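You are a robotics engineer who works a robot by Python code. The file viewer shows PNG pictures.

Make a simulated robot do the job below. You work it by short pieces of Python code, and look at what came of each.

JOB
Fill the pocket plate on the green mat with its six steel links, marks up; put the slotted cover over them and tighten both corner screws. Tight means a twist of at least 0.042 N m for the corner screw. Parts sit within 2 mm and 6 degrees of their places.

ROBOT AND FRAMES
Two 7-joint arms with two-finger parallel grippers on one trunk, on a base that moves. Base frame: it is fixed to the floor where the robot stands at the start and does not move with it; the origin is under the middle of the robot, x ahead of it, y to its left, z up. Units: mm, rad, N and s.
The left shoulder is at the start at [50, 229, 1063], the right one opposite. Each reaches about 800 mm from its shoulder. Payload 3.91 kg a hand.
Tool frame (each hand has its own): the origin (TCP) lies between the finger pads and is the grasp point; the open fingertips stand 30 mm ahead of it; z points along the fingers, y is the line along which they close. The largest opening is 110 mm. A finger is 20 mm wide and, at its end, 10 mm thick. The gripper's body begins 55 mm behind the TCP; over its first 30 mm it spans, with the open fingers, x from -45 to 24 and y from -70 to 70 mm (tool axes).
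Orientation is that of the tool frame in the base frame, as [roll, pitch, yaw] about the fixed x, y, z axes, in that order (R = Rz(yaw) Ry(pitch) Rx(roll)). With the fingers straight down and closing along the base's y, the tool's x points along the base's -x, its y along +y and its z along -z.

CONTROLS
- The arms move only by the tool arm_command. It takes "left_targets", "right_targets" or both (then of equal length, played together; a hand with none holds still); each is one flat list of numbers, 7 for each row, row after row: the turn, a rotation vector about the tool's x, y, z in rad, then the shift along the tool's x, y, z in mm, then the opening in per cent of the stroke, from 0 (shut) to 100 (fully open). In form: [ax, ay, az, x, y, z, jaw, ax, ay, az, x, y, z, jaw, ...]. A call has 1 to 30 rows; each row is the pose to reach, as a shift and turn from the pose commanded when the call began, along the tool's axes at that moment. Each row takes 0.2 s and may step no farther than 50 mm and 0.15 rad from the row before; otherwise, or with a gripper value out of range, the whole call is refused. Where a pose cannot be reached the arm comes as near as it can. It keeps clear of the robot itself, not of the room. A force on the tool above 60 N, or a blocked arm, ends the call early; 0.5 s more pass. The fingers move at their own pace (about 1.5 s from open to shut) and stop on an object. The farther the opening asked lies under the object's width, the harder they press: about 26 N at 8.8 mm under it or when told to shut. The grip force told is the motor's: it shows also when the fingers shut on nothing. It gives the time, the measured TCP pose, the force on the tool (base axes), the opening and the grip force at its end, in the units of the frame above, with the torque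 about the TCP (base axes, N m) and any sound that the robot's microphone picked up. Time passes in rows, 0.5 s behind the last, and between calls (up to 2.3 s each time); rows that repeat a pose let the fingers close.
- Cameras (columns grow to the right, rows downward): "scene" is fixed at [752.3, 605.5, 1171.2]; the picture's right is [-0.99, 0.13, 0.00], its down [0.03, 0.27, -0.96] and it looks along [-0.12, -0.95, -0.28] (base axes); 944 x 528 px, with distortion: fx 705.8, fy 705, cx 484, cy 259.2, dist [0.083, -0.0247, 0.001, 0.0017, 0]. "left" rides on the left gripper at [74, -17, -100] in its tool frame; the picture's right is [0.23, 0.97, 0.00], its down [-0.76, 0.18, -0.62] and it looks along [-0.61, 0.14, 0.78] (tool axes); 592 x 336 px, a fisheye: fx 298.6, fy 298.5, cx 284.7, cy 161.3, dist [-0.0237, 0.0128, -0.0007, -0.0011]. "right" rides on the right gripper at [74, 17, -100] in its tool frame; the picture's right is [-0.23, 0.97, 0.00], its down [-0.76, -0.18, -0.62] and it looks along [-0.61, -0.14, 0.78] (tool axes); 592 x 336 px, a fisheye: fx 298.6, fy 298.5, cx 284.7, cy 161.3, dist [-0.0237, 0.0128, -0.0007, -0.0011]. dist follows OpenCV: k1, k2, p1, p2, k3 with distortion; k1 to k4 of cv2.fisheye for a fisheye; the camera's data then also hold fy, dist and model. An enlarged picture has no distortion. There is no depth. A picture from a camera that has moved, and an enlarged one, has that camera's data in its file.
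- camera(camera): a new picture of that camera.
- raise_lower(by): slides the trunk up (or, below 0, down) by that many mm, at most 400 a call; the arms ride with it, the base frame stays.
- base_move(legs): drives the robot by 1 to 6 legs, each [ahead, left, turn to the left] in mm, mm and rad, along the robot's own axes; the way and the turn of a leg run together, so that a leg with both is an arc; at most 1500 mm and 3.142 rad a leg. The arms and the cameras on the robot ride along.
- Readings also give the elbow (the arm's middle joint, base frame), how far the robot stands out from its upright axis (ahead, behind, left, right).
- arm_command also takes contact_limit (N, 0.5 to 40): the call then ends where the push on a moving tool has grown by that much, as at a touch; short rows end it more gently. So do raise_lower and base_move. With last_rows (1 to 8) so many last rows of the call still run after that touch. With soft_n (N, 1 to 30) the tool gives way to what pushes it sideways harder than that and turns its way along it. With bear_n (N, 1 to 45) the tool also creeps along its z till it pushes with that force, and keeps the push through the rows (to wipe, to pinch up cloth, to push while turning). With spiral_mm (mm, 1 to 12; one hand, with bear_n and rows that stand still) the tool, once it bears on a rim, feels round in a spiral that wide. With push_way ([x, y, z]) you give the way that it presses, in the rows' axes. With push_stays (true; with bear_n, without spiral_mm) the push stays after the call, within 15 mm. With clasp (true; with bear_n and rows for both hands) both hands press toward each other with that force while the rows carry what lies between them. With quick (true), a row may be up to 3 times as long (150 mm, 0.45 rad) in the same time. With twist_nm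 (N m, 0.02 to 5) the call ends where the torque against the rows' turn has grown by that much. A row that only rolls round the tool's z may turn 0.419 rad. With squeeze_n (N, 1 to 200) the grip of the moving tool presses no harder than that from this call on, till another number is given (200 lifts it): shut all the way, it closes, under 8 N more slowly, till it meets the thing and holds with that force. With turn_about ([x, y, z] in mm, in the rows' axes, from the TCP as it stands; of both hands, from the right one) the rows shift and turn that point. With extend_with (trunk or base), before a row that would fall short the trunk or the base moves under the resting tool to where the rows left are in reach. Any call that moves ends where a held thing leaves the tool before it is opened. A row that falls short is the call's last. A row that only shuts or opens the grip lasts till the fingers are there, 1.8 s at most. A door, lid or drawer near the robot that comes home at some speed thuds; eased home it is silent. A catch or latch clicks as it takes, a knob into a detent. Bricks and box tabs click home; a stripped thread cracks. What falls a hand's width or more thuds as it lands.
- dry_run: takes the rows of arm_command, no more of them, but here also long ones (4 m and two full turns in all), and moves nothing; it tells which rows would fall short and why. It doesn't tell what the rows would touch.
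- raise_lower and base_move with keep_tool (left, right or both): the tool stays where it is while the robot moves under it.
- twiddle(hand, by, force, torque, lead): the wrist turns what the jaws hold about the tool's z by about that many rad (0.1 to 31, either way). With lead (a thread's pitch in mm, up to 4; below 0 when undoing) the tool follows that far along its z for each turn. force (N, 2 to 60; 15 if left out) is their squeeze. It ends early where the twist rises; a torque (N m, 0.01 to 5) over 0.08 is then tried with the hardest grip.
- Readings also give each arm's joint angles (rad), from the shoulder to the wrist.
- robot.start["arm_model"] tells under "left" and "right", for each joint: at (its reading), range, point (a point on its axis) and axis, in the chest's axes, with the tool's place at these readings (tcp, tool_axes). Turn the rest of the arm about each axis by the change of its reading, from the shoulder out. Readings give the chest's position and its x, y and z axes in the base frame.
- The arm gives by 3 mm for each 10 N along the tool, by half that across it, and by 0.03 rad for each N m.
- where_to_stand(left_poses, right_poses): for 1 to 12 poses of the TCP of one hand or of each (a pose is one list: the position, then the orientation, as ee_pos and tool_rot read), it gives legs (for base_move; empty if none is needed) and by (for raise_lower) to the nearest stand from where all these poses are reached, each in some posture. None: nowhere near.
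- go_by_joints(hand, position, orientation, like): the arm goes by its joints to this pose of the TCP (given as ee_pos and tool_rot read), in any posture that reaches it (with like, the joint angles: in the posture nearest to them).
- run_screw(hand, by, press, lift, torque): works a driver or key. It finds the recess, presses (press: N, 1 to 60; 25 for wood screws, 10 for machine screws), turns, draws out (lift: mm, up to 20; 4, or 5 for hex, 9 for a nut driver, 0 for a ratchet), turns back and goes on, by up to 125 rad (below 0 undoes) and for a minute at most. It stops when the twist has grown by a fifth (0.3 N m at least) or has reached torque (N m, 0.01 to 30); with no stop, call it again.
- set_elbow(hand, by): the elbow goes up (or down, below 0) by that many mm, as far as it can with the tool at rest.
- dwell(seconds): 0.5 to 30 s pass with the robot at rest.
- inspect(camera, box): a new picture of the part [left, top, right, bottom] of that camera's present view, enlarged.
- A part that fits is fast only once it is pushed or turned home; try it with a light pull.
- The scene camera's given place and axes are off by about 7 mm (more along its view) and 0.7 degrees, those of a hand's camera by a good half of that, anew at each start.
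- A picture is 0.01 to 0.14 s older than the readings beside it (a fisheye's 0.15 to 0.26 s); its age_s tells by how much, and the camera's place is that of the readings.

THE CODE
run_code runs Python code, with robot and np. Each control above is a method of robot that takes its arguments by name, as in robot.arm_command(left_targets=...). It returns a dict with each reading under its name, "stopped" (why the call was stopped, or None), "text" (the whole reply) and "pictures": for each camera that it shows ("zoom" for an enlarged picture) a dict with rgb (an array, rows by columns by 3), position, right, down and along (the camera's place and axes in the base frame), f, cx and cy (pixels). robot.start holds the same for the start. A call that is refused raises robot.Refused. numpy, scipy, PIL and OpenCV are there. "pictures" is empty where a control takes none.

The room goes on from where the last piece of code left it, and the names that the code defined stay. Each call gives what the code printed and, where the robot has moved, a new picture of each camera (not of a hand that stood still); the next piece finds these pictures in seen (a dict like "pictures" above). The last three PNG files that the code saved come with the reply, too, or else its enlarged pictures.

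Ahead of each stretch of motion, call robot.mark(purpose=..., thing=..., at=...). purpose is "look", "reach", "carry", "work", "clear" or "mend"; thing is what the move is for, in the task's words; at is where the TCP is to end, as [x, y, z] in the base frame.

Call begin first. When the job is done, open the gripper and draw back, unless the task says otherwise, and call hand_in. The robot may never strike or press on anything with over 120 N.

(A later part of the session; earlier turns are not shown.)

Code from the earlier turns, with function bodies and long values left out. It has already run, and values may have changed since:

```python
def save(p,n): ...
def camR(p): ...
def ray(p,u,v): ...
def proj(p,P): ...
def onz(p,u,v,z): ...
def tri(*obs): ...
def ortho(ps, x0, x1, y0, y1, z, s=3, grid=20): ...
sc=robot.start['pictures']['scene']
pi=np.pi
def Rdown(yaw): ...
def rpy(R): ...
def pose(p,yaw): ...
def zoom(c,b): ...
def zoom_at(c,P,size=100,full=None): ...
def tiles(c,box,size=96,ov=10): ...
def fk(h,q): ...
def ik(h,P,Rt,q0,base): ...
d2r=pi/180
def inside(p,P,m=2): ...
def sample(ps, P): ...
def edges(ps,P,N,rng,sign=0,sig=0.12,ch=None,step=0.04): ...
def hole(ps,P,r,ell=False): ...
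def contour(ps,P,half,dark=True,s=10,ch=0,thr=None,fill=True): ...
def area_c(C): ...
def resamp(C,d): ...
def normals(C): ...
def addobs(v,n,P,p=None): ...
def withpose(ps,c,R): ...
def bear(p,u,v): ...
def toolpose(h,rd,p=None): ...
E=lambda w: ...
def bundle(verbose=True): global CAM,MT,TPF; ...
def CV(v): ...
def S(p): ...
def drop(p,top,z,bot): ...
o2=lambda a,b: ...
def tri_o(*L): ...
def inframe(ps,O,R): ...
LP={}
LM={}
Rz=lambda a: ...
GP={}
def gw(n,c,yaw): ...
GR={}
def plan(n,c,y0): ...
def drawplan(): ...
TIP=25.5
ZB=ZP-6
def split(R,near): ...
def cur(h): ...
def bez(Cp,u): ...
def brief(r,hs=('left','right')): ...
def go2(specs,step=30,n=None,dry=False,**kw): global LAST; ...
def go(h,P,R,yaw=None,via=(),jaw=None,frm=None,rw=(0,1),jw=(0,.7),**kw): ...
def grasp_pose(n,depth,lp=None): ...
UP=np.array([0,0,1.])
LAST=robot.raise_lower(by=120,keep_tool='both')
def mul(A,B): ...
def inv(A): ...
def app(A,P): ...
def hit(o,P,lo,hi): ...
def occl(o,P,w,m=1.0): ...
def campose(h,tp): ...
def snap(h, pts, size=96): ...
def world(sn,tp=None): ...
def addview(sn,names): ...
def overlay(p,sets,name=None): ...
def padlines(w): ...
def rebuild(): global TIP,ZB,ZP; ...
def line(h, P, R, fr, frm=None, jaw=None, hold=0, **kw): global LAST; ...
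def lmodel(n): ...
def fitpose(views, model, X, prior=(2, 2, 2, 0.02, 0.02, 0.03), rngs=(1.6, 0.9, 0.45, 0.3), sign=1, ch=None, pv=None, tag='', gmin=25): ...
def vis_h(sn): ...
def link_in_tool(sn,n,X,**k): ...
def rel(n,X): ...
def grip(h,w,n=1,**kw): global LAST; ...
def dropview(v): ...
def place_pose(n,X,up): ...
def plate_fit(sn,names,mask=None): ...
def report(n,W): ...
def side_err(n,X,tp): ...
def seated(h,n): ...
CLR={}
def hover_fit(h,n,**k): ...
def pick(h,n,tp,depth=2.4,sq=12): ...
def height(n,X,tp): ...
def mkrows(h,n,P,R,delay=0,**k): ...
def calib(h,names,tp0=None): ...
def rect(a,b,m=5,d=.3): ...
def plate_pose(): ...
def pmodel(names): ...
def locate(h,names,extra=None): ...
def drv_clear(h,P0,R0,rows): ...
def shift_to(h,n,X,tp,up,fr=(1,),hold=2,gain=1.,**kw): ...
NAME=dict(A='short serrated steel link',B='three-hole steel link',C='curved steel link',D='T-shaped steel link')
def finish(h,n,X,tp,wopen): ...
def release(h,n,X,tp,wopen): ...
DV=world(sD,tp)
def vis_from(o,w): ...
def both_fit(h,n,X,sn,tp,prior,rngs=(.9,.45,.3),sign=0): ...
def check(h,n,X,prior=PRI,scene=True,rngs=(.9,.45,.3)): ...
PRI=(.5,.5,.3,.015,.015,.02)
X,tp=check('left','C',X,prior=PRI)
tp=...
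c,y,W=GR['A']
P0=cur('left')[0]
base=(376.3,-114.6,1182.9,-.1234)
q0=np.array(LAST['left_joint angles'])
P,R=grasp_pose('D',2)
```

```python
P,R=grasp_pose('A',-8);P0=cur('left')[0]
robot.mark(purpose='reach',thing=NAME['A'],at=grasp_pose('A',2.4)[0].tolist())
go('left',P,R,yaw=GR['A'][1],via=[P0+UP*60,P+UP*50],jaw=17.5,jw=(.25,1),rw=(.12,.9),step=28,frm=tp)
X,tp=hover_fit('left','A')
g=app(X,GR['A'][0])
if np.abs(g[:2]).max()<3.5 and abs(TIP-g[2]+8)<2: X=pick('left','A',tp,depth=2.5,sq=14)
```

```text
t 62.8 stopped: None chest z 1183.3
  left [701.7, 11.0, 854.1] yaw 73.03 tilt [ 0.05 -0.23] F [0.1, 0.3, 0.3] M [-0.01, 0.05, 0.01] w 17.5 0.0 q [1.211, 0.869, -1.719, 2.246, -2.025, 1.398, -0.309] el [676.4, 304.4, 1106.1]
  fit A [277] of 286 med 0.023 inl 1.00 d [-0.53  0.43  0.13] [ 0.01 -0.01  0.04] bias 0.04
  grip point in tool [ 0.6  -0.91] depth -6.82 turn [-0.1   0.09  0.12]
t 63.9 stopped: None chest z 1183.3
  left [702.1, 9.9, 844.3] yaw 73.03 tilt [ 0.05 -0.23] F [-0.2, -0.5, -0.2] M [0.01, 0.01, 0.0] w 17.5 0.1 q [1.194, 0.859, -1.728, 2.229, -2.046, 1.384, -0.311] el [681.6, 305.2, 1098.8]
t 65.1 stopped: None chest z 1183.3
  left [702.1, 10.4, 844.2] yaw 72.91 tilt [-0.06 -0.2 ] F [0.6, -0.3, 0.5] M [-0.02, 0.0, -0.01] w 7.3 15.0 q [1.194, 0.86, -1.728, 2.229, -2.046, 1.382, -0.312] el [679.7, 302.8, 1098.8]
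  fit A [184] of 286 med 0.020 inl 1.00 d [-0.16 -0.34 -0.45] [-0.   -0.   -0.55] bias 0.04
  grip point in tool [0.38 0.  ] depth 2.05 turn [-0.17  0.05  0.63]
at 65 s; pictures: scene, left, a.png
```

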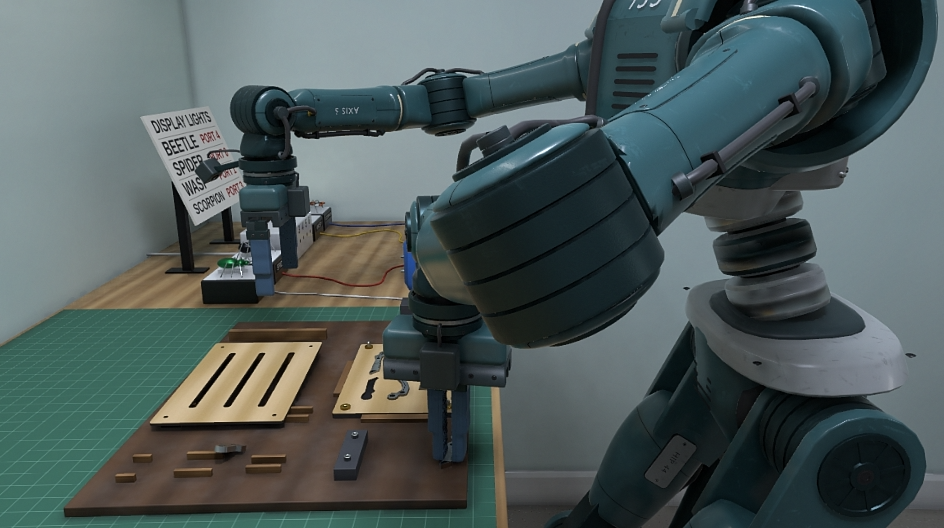

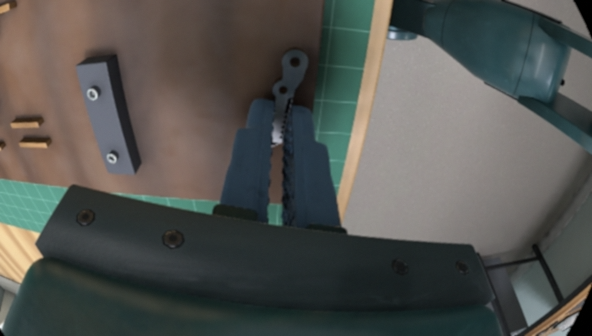

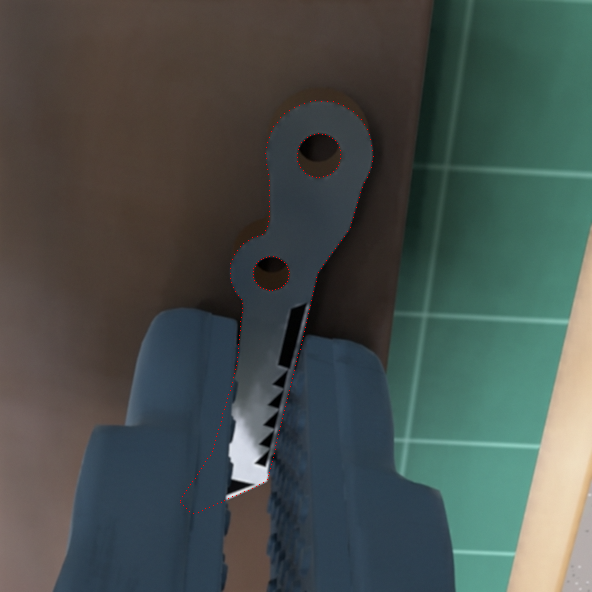

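```python
P,R=place_pose('A',X,6.5);P0=cur('left')[0]
robot.mark(purpose='carry',thing=NAME['A'],at=place_pose('A',X,1.2)[0].tolist())
go('left',P,R,yaw=263*d2r,via=[P0+UP*70,P+UP*50],rw=(.05,.93),step=25)
X,tp=check('left','A',X,prior=(.5,.5,.4,.02,.02,.02),rngs=(1.5,.9,.45,.3))
```

```text
Traceback (most recent call last):
  File "code54", line 3, in <module>
    go('left',P,R,yaw=263*d2r,via=[P0+UP*70,P+UP*50],rw=(.05,.93),step=25)
    ~~^^^^^^^^^^^^^^^^^^^^^^^^^^^^^^^^^^^^^^^^^^^^^^^^^^^^^^^^^^^^^^^^^^^^
  File "code20", line 38, in go
    return go2({h:dict(P=P,R=R,yaw=yaw,via=via,jaw=jaw,frm=frm,rw=rw,jw=jw)},**kw)
  File "code20", line 34, in go2
    r=robot.arm_command(**a,**kw);LAST=r
Refused: row 4 steps farther than a row can; nothing moved
at 65 s; pictures: scene
```

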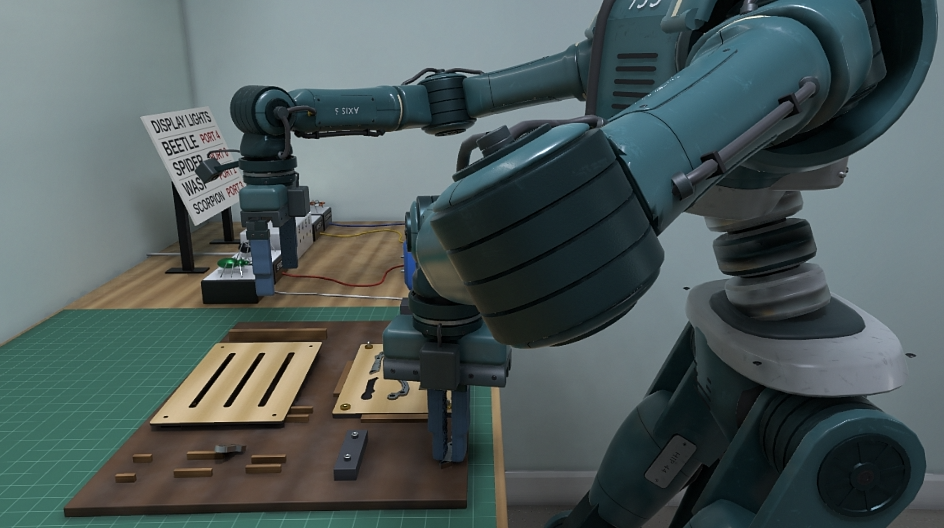

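```python
go('left',P,R,yaw=263*d2r,via=[P0+UP*70,P+UP*50],rw=(.02,.98),step=25)
X,tp=check('left','A',X,prior=(.5,.5,.4,.02,.02,.02),rngs=(1.5,.9,.45,.3))
```

```text
t 71.0 stopped: None chest z 1182.8
  left [782.2, -151.6, 854.4] yaw 263.71 tilt [-0.   0.5] F [-0.4, 0.7, 0.2] M [-0.02, 0.01, 0.04] w 7.3 14.8 q [0.997, 0.278, -1.321, 1.66, -2.107, 1.681, 2.866] el [716.7, 142.4, 1023.3]
  fit plate [194] of 504 med 0.013 inl 1.00 d [-0.41  1.11 -0.46] [ 0.04  0.05 -0.02] bias -0.03
  fit A [185, 182] of 286 med 0.062 inl 0.96 d [ 0.11  0.16 -0.44] [ 0.18 -0.37 -0.18] bias 0.01
  grip point in tool [ 0.2 -0.1] depth 1.67 turn [ 0.13 -0.23  0.82]
  link A off [ 1.87 -1.78  6.04] rot [-0.28  0.62 -0.01] max side err 2.56 bottom above plate 2.84..3.29
at 71 s; pictures: scene, left, a.png, b.png
```

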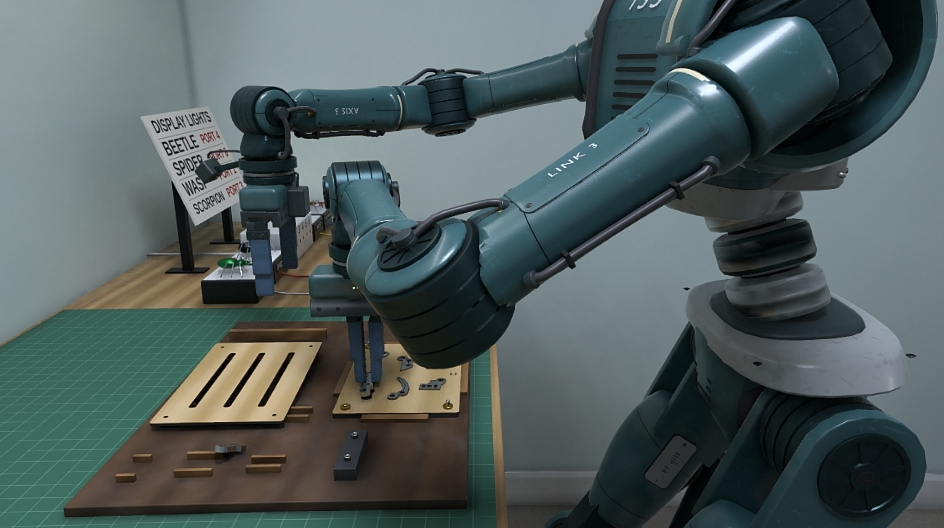

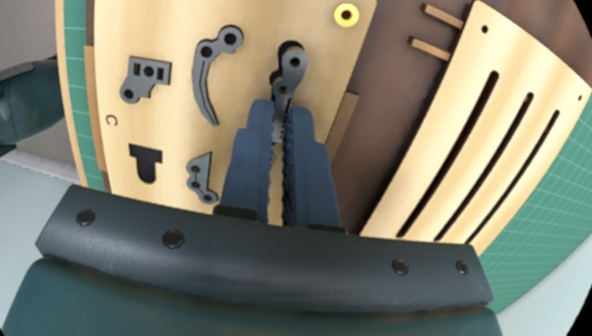

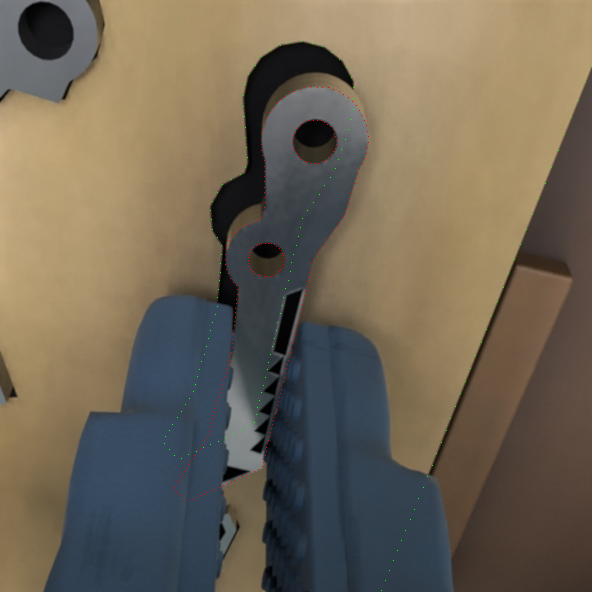

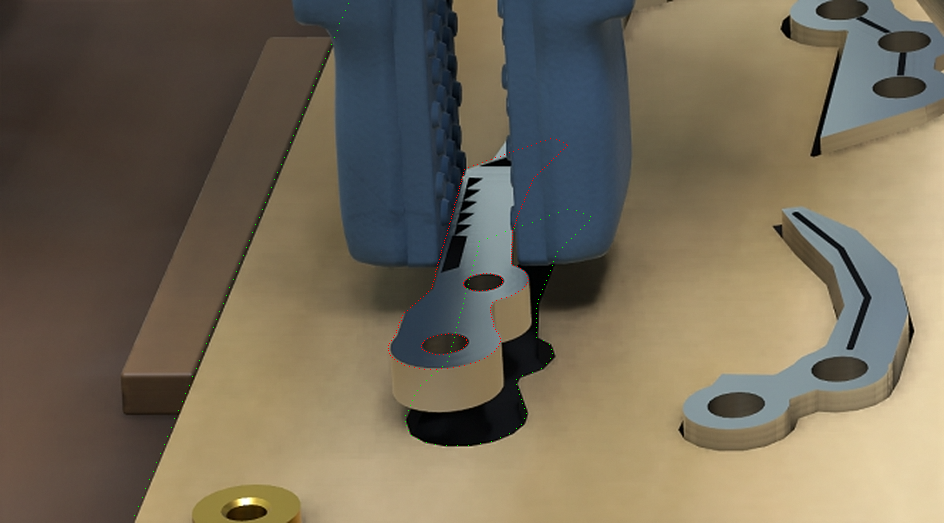

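```python
shift_to('left','A',X,tp,3.3,fr=(.4,.75,1),gain=.72)
X,tp=check('left','A',X,prior=PRI)
```

```text
asked [-1.35  1.28 -2.74] 0.0
t 72.1 stopped: None chest z 1182.8
  left [780.9, -148.8, 852.2] yaw 263.65 tilt [-0.06  0.5 ] F [0.7, 0.4, -0.4] M [-0.02, 0.01, 0.01] w 7.3 14.9 q [0.991, 0.283, -1.325, 1.665, -2.11, 1.677, 2.866] el [716.2, 143.4, 1020.8]
  fit plate [167] of 504 med 0.030 inl 1.00 d [-1.06  1.18  0.08] [0.05 0.08 0.05] bias -0.02
  fit A [184, 177] of 286 med 0.066 inl 0.89 d [-0.03 -0.09  0.28] [-0.09  0.25  0.1 ] bias 0.02
  grip point in tool [ 0.3  -0.08] depth 1.91 turn [-0.09 -0.08  0.71]
  link A off [0.99 0.31 3.74] rot [-0.2   0.43  0.02] max side err 1.00 bottom above plate 0.60..0.91
at 72 s; pictures: scene, a.png, b.png
```

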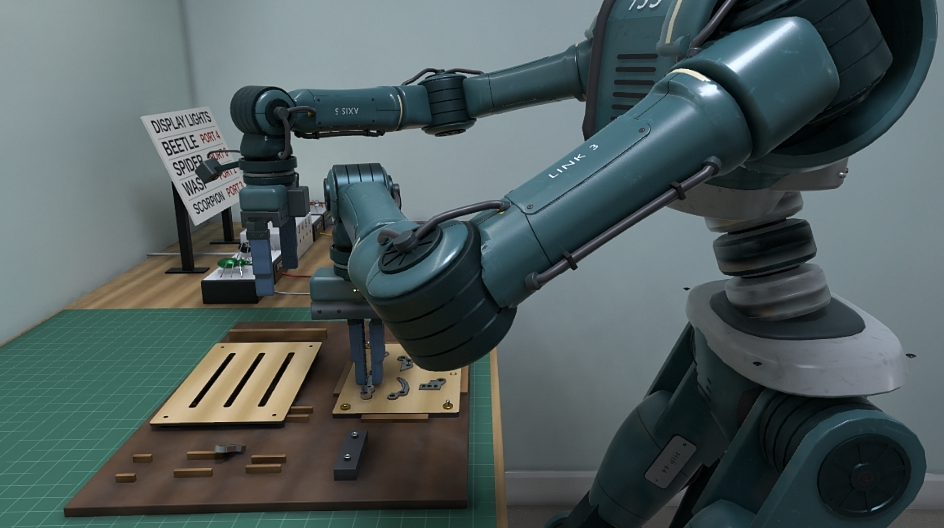

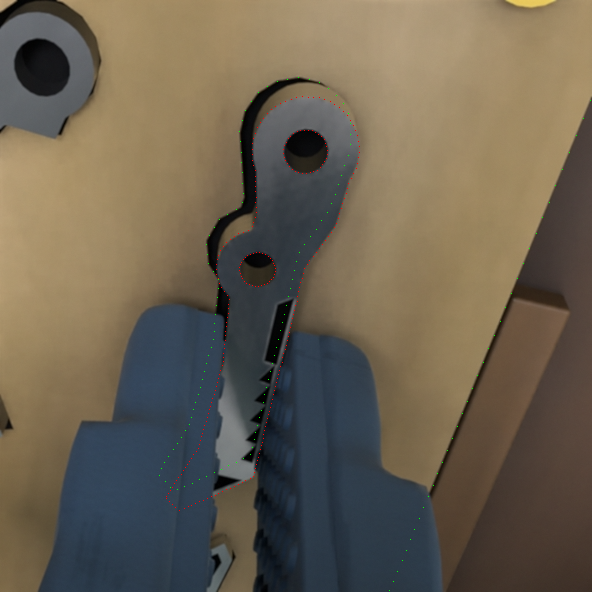

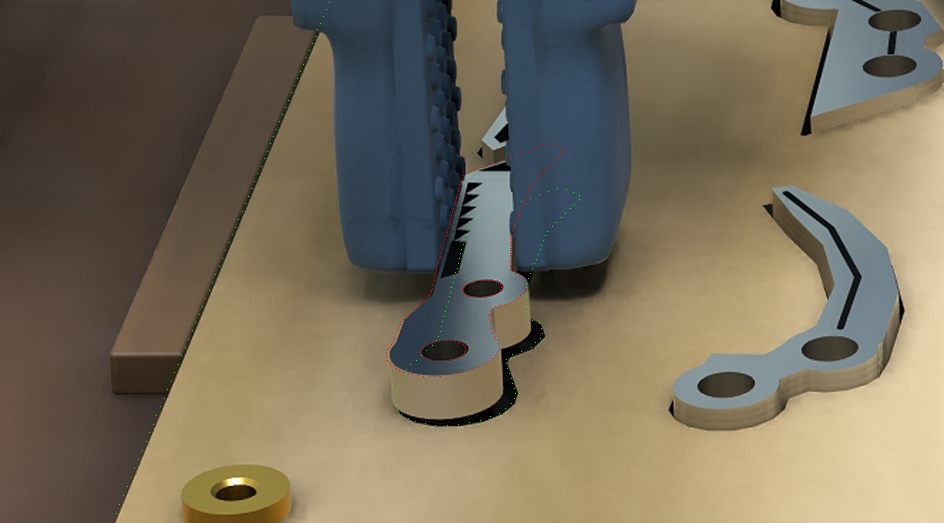

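```python
shift_to('left','A',X,tp,2.2,fr=(.55,1),gain=[.85,.5])
X,tp=check('left','A',X,prior=PRI)
if height('A',X,tp)<-.5 and LAST['left_contact_force'][2]<2.5: tp=release('left','A',X,tp,14)
```

```text
asked [-0.84 -0.16 -1.54] 0.0
t 73.0 stopped: None chest z 1182.8
  left [780.0, -150.8, 850.4] yaw 263.65 tilt [-0.06  0.5 ] F [-0.2, 0.0, -1.0] M [-0.03, 0.01, -0.03] w 7.3 15.1 q [0.988, 0.283, -1.326, 1.667, -2.114, 1.674, 2.868] el [716.5, 142.2, 1016.7]
  fit plate [164] of 504 med 0.010 inl 1.00 d [-0.28 -0.22 -0.08] [0.02 0.06 0.  ] bias -0.03
  fit A [185, 180] of 286 med 0.061 inl 0.87 d [-0.01  0.06 -0.12] [ 0.11  0.15 -0.04] bias 0.01
  grip point in tool [ 0.24 -0.06] depth 1.81 turn [-0.26 -0.14  0.75]
  link A off [-0.1   0.22  2.14] rot [-0.26  0.2   0.01] max side err 0.23 bottom above plate -0.99..-0.69
  asked [ 0.05 -0.11 -1.54] 0.0
t 73.5 stopped: None chest z 1182.8
  left [779.7, -150.2, 850.0] yaw 263.65 tilt [-0.06  0.5 ] F [0.4, 0.0, 0.2] M [0.0, -0.02, -0.01] w 7.3 14.8 q [0.986, 0.283, -1.328, 1.665, -2.114, 1.672, 2.866] el [716.5, 142.2, 1016.7]
t 74.3 stopped: None chest z 1182.8
  left [779.6, -150.6, 850.0] yaw 263.65 tilt [0.45 0.44] F [0.7, -0.2, 0.3] M [0.01, -0.01, 0.01] w 14.3 0.0 q [0.99, 0.278, -1.332, 1.66, -2.115, 1.679, 2.869] el [716.0, 139.2, 1019.6]
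  fit plate [150] of 504 med 0.004 inl 1.00 d [-0.48  1.    0.25] [-0.03  0.09  0.07] bias -0.02
  fit A [268] of 286 med 0.020 inl 0.99 d [ 0.2  -0.27 -0.23] [ 0.14 -0.17  0.03] bias 0.04
  link A off [-0.24  0.23 -0.23] rot [-0.17  0.14  0.03] max side err 0.35 bottom above plate -3.31..-3.12
at 74 s; pictures: scene, left, a.png, b.png
```

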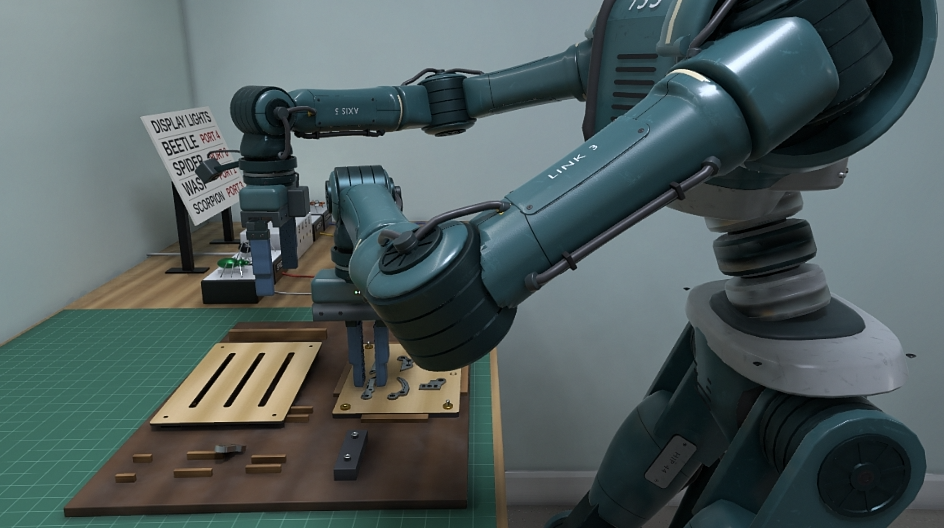

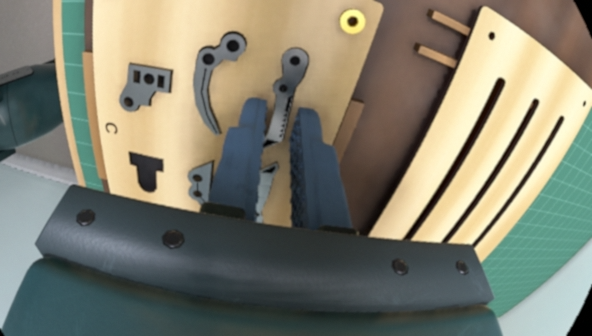

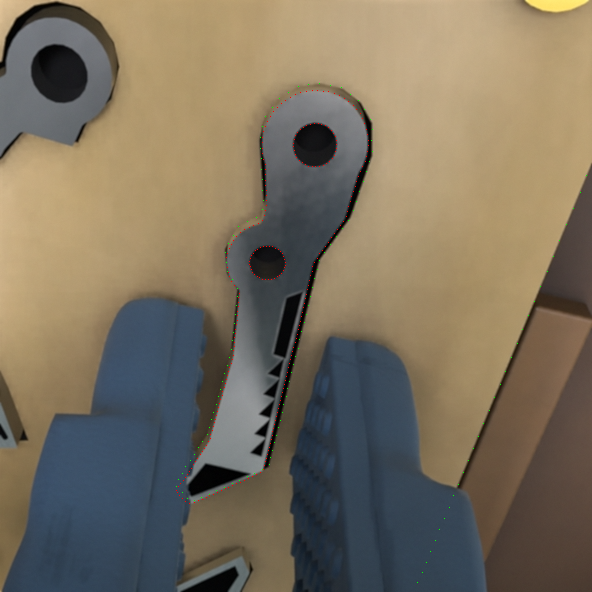

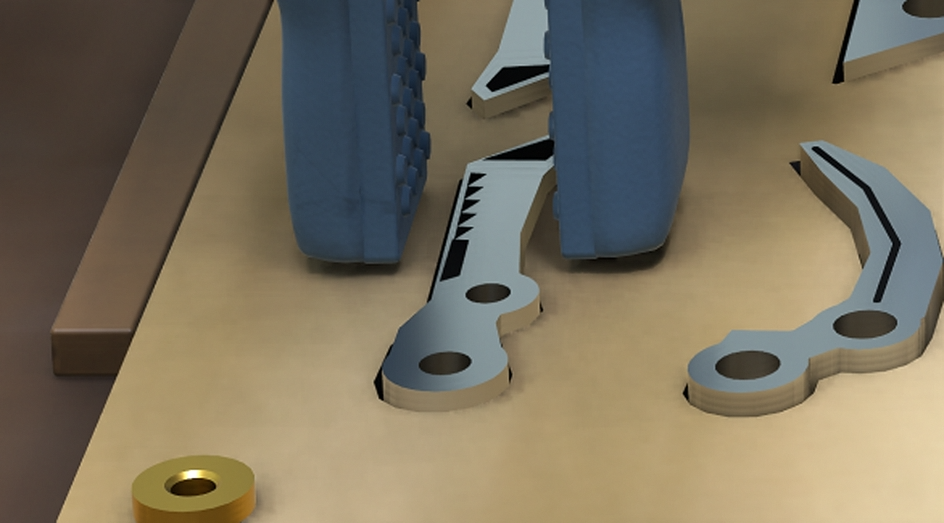

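```python
allv=lambda Q:np.ones(len(Q),bool)
LP['D']=fitpose([(DV,allv),(CV('r2'),allv),(CV('l2'),allv),(CV('l1'),allv)],lmodel('D'),LP['D'],prior=(.5,.5,.5,.03,.03,.03),rngs=(.8,.45,.3),ch=[0,.3,.7]);print(LP['D'])
nD=LP['D'][1][:,2];print('shoulder x',LM['D'][abs(LM['D'][:,1])>8,0].max(),'end',LM['D'][:,0].max(),'lowest',app(LP['D'],LM['D']-5*UP)[:,2].min()-ZB)
P,R=grasp_pose('D',-9);P0=cur('left')[0]
robot.mark(purpose='reach',thing=NAME['D'],at=grasp_pose('D',2.4)[0].tolist())
go('left',P,R,yaw=250*d2r,via=[P0+UP*60,P+nD*45],jaw=22,jw=(.25,1),rw=(.15,.9),step=22)
X,tp=hover_fit('left','D');save(zoom_at('scene',LP['D'][0],110,S(sc)),'b.png')
```

```text
fit  [236, 236, 236, 236] of 236 med 0.050 inl 0.99 d [-0.02  0.03 -0.03] [-1.11  0.52 -0.32] bias -0.01
(array([911.14, -30.25, 824.93]), array([[ 0.31, -0.94, -0.14],
       [ 0.84,  0.34, -0.42],
       [ 0.44,  0.01,  0.9 ]]))
shoulder x -2.997554529848856 end 18.106713723690337 lowest -0.05806471425273685
t 77.4 stopped: None chest z 1182.8
  left [909.4, -36.3, 862.9] yaw 250.35 tilt [24.63 -8.37] F [0.0, 0.7, 0.0] M [-0.01, 0.0, -0.02] w 21.9 0.1 q [1.206, 0.314, -1.504, 1.326, -2.208, 1.773, 2.363] el [743.3, 149.0, 1077.7]
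  fit D [211] of 236 med 0.038 inl 0.95 d [-1.26  0.82  0.47] [-0.01  0.03 -0.07] bias 0.02
  grip point in tool [-1.45 -0.78] depth -7.92 turn [-0.12  0.18  0.36]
at 77 s; pictures: scene, left, a.png, b.png
```

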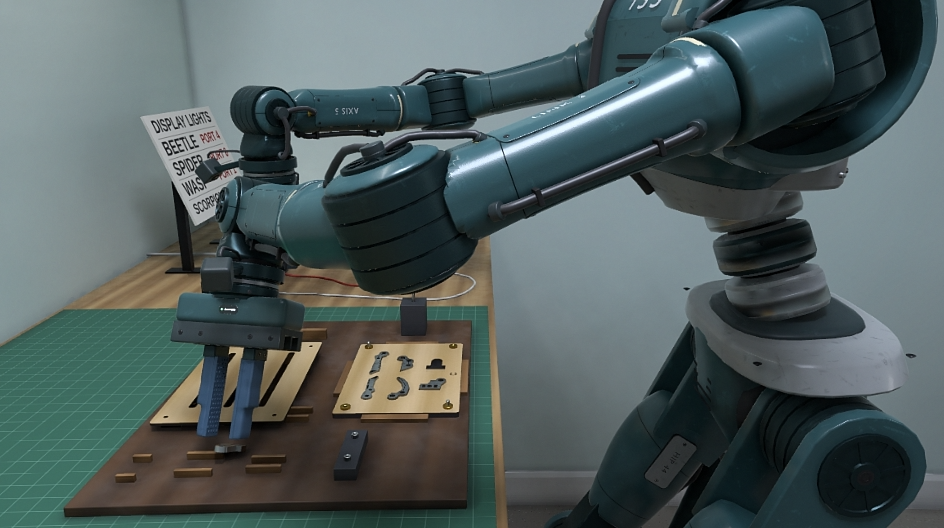

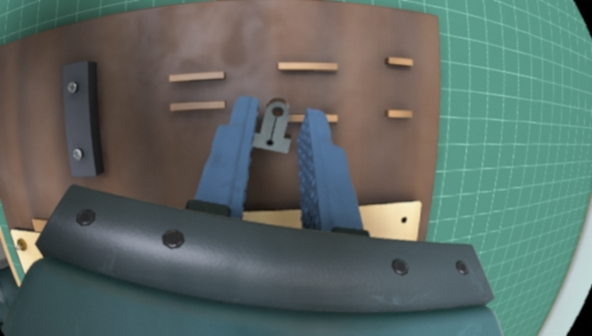

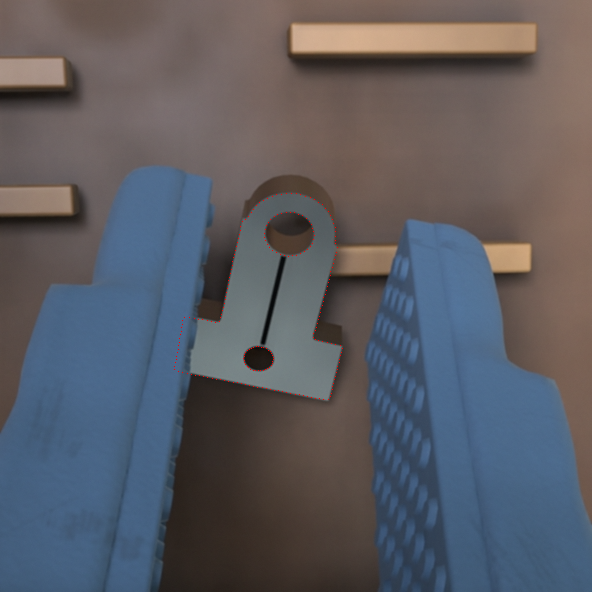

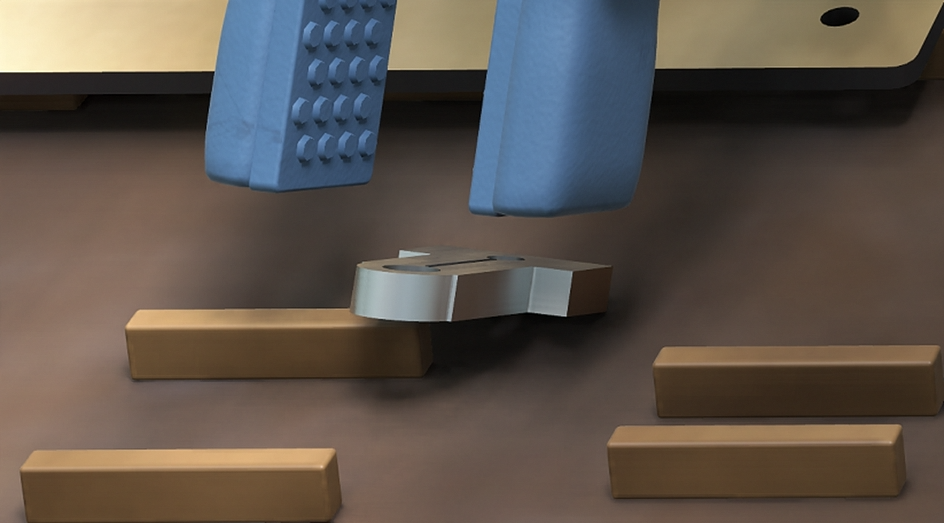

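```python
c,y,W=GR['D'];GR['D']=(c-[.7,0,0],y,W)
ZS2=withpose(zoom('left',[35,60,135,180]),*campose('left',tp))
X=pick('left','D',tp,depth=2.7,sq=14);save(zoom_at('scene',LP['D'][0],110,S(sc)),'b.png')
```

```text
t 78.4 stopped: None chest z 1182.8
  left [909.9, -33.7, 851.6] yaw 249.85 tilt [24.56 -8.75] F [0.0, -0.4, 0.2] M [-0.01, 0.02, -0.01] w 21.9 0.0 q [1.192, 0.316, -1.513, 1.321, -2.22, 1.752, 2.356] el [743.4, 148.5, 1071.9]
t 79.6 stopped: None chest z 1182.8
  left [909.9, -33.6, 851.5] yaw 249.85 tilt [24.56 -8.75] F [-1.0, 0.3, -0.2] M [-0.02, 0.01, -0.01] w 12.1 12.4 q [1.192, 0.316, -1.513, 1.321, -2.22, 1.751, 2.356] el [743.4, 148.5, 1071.9]
  fit D [111] of 236 med 0.051 inl 0.92 d [ 1.43  0.08 -0.26] [-0.01  0.   -0.01] bias -0.00
  grip point in tool [ 1.5  -0.18] depth 2.45 turn [ 0.21  0.16 -0.16]
at 80 s; pictures: scene, left, a.png, b.png
```

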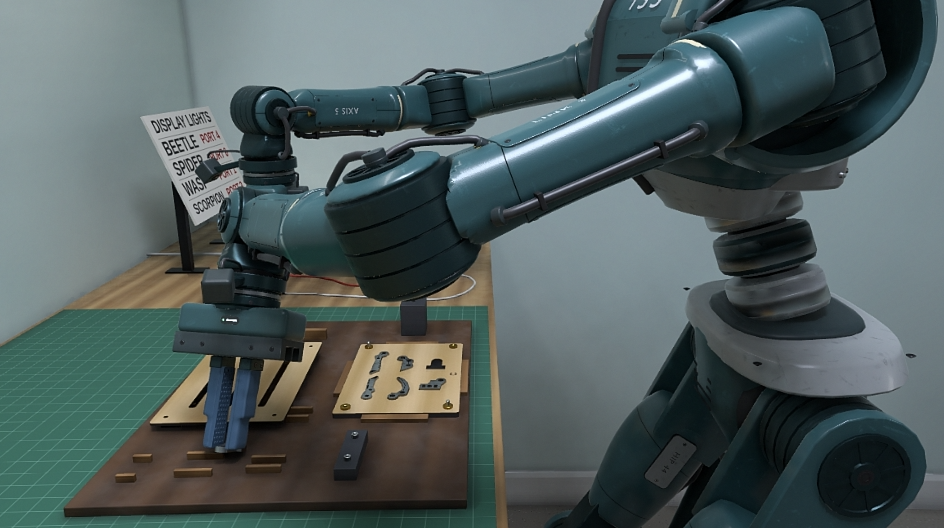

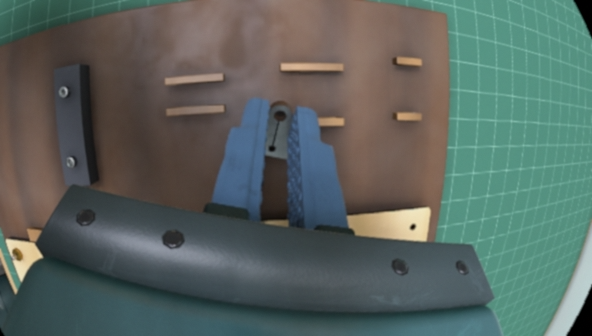

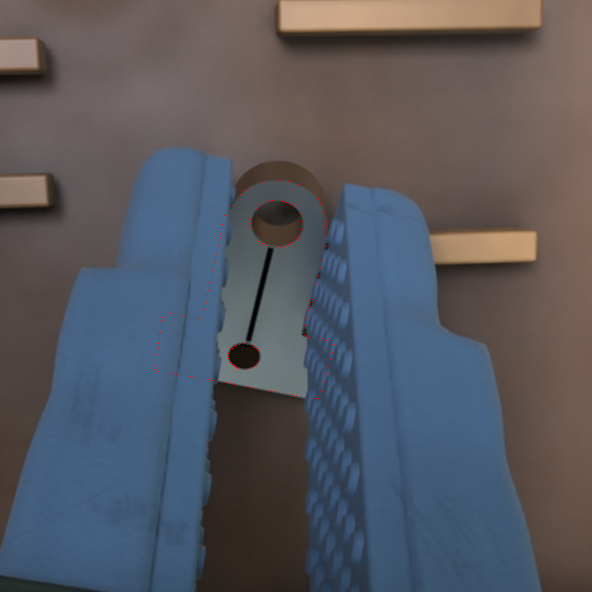

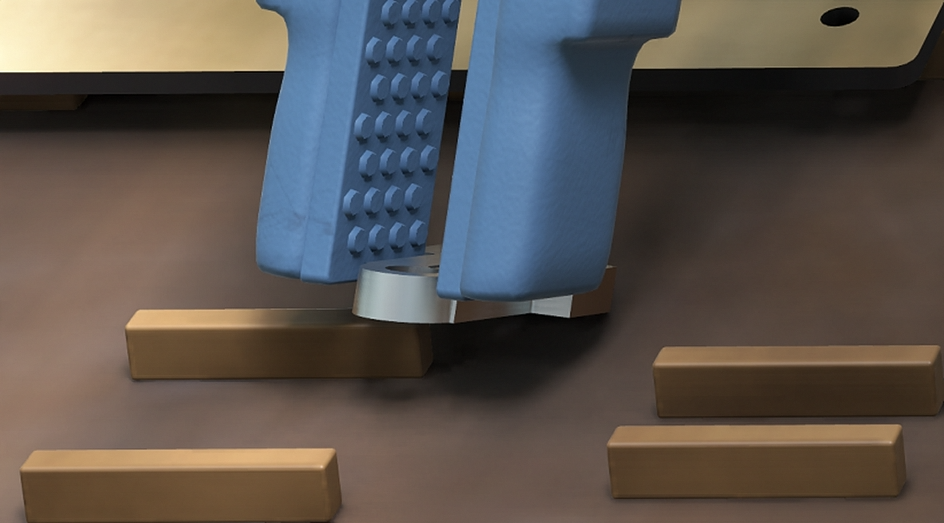

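```python
P,R=place_pose('D',X,6.5);P0=cur('left')[0];P=P+[0,1,0]
robot.mark(purpose='carry',thing=NAME['D'],at=place_pose('D',X,1.2)[0].tolist())
go('left',P,R,yaw=82*d2r,via=[P0+UP*75,P+UP*50],rw=(.04,.96),step=25);print(CLR)
X,tp=check('left','D',X,prior=(.5,.5,.4,.02,.02,.02),rngs=(1.5,.9,.45,.3))
```

```text
t 85.3 stopped: None chest z 1182.8
  left [700.1, -203.2, 852.8] yaw 81.57 tilt [0.26 0.17] F [0.0, -0.2, 0.3] M [0.01, 0.01, 0.01] w 12.1 12.5 q [1.243, 0.131, -1.7, 1.758, -1.918, 1.473, 0.072] el [746.4, 93.8, 1080.8]
{'right': np.float64(95.61853359876092), 'left': np.float64(8.215997628540983)}
  fit plate [128] of 394 med 0.019 inl 1.00 d [ 0.17  0.07 -0.34] [-0.05  0.02  0.04] bias 0.00
  fit D [112, 156] of 236 med 0.058 inl 0.82 d [-0.18 -0.26 -0.26] [-1.3   0.17  0.01] bias 0.01
  grip point in tool [1.32 0.08] depth 2.16 turn [-1.09 -0.01 -0.17]
  link D off [-0.85  1.27  5.06] rot [0.49 1.24 0.15] max side err 1.67 bottom above plate 1.83..2.38
at 85 s; pictures: scene, left, a.png, b.png
```

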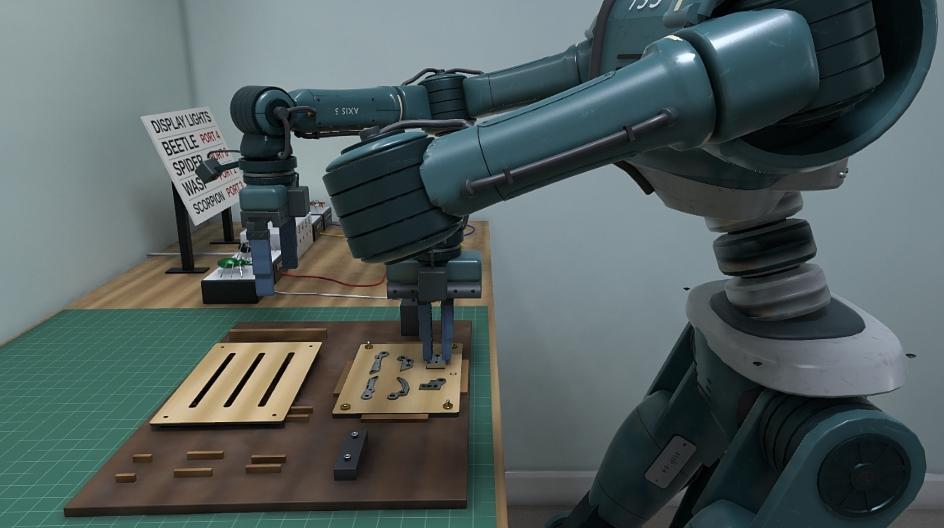

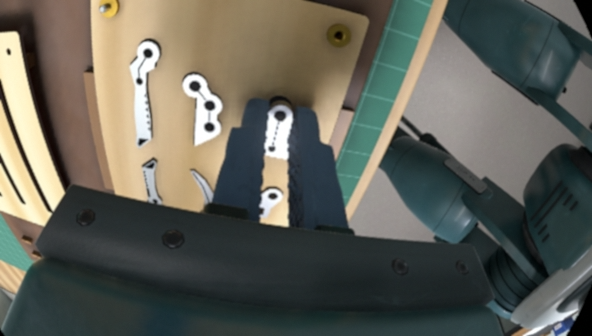

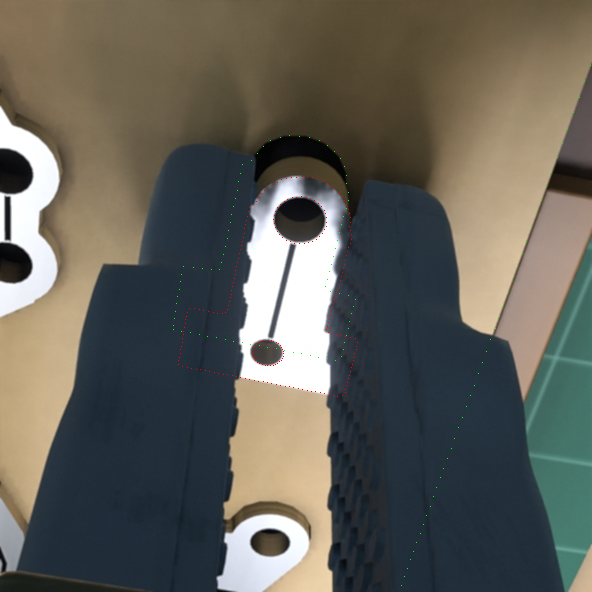

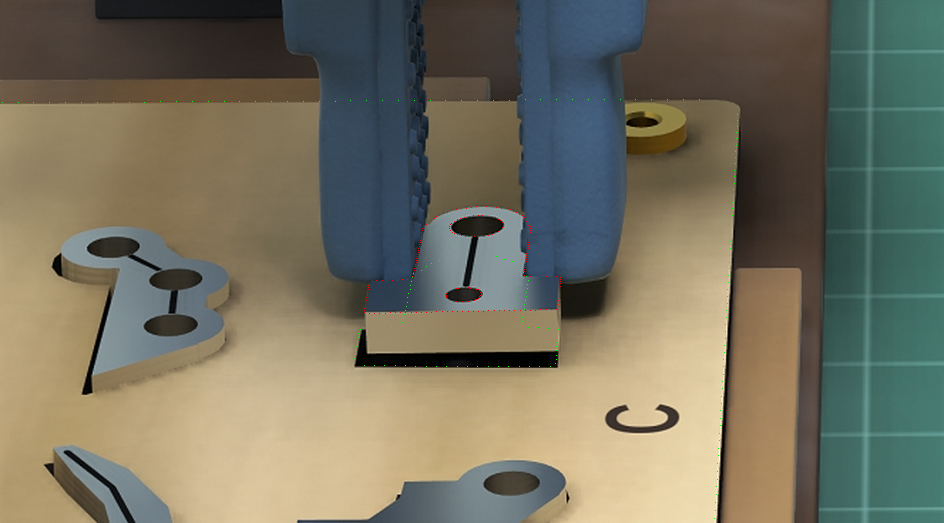

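```python
shift_to('left','D',X,tp,2.6,fr=(.4,.75,1),gain=[.75,.9])
X,tp=check('left','D',X,prior=PRI)
```

```text
asked [ 0.64 -1.14 -2.46] 0.0
t 86.4 stopped: None chest z 1182.8
  left [699.8, -204.1, 850.1] yaw 81.57 tilt [0.26 0.17] F [0.1, -0.3, -0.9] M [0.01, -0.01, 0.01] w 12.1 12.9 q [1.241, 0.127, -1.703, 1.749, -1.92, 1.47, 0.068] el [746.1, 89.9, 1078.5]
  fit plate [117] of 394 med 0.019 inl 1.00 d [ 0.42  0.05 -0.81] [-0.02  0.02  0.01] bias 0.00
  fit D [113, 162] of 236 med 0.054 inl 0.92 d [0.01 0.08 0.01] [-0.68  0.01  0.08] bias 0.00
  grip point in tool [ 1.33 -0.01] depth 2.16 turn [-1.76 -0.02 -0.25]
  link D off [0.14 0.2  2.96] rot [0.64 1.9  0.28] max side err 0.33 bottom above plate -0.41..0.43
at 86 s; pictures: scene, a.png, b.png
```

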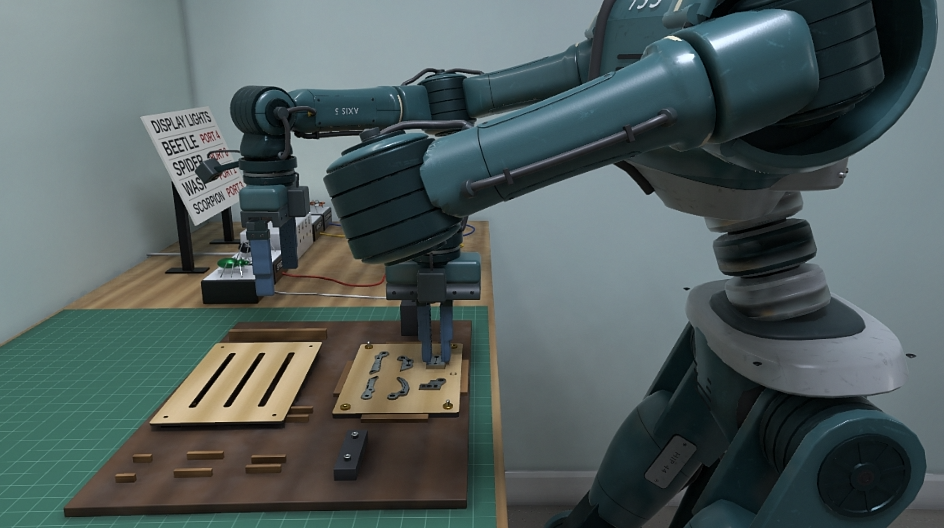

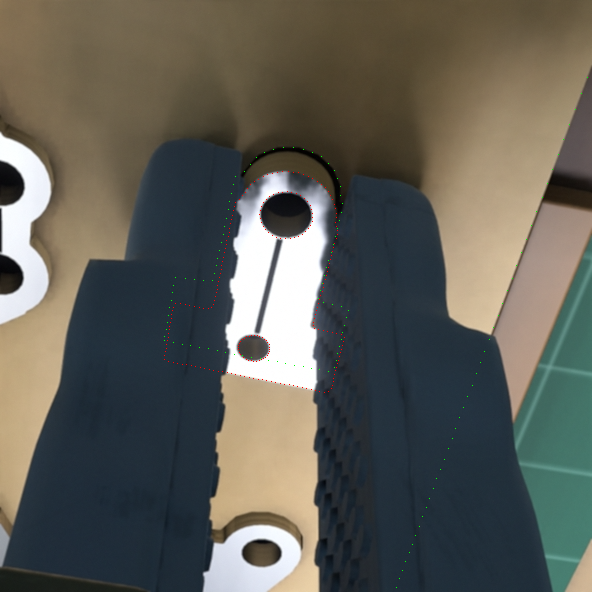

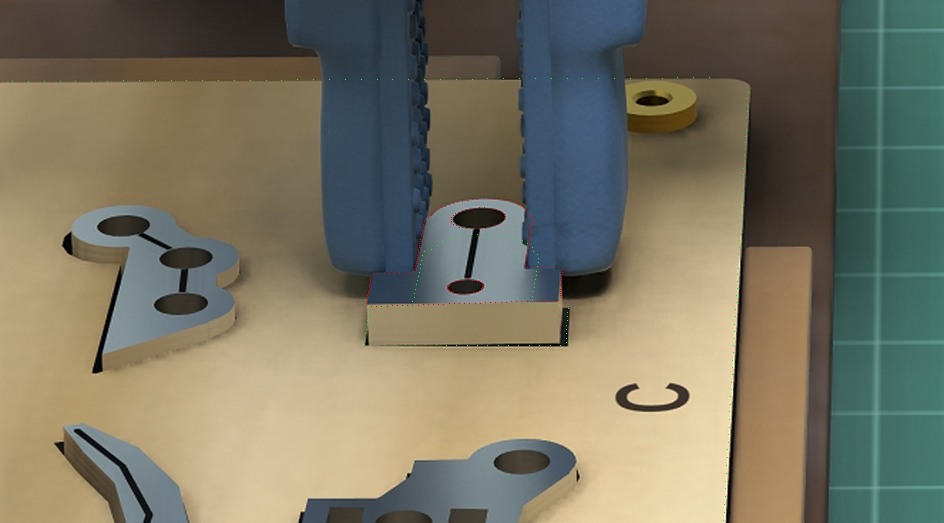

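```python
shift_to('left','D',X,tp,1.2,fr=(.55,1),gain=.8)
X,tp=check('left','D',X,prior=PRI)
if height('D',X,tp)<-.5 and LAST['left_contact_force'][2]<2.5: tp=release('left','D',X,tp,19)
```

```text
asked [-0.11 -0.16 -1.76] 0.0
t 87.3 stopped: None chest z 1182.8
  left [701.2, -204.8, 848.7] yaw 81.57 tilt [0.26 0.17] F [0.0, -0.1, 0.1] M [-0.01, 0.02, 0.02] w 12.1 13.6 q [1.237, 0.124, -1.705, 1.742, -1.923, 1.466, 0.066] el [745.8, 89.8, 1077.7]
  fit plate [116] of 394 med 0.019 inl 1.00 d [-0.29 -0.16 -0.11] [-0.05  0.02  0.  ] bias -0.00
  fit D [112, 163] of 236 med 0.059 inl 0.92 d [-0.1  -0.   -0.15] [-0.    0.01 -0.25] bias -0.01
  grip point in tool [1.23 0.03] depth 2.01 turn [-1.76 -0.03 -0.01]
  link D off [ 0.31 -0.3   0.7 ] rot [0.67 1.9  0.05] max side err 0.29 bottom above plate -2.66..-1.82
t 88.1 stopped: None chest z 1182.8
  left [701.2, -204.9, 848.7] yaw 81.57 tilt [0.26 0.17] F [0.6, 0.3, 0.0] M [-0.01, -0.01, 0.02] w 18.7 0.0 q [1.237, 0.124, -1.705, 1.742, -1.923, 1.466, 0.066] el [745.8, 89.8, 1077.7]
  fit plate [117] of 394 med 0.019 inl 1.00 d [-0.23 -0.09  0.17] [-0.05  0.02  0.  ] bias -0.00
  fit D [195] of 236 med 0.037 inl 0.92 d [ 0.11  0.42 -0.77] [-0.25  0.5  -0.16] bias 0.02
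  link D off [ 0.4  -0.17 -0.77] rot [ 0.54  0.17 -0.16] max side err 0.44 bottom above plate -3.93..-3.61
at 88 s; pictures: scene, left, a.png, b.png
```

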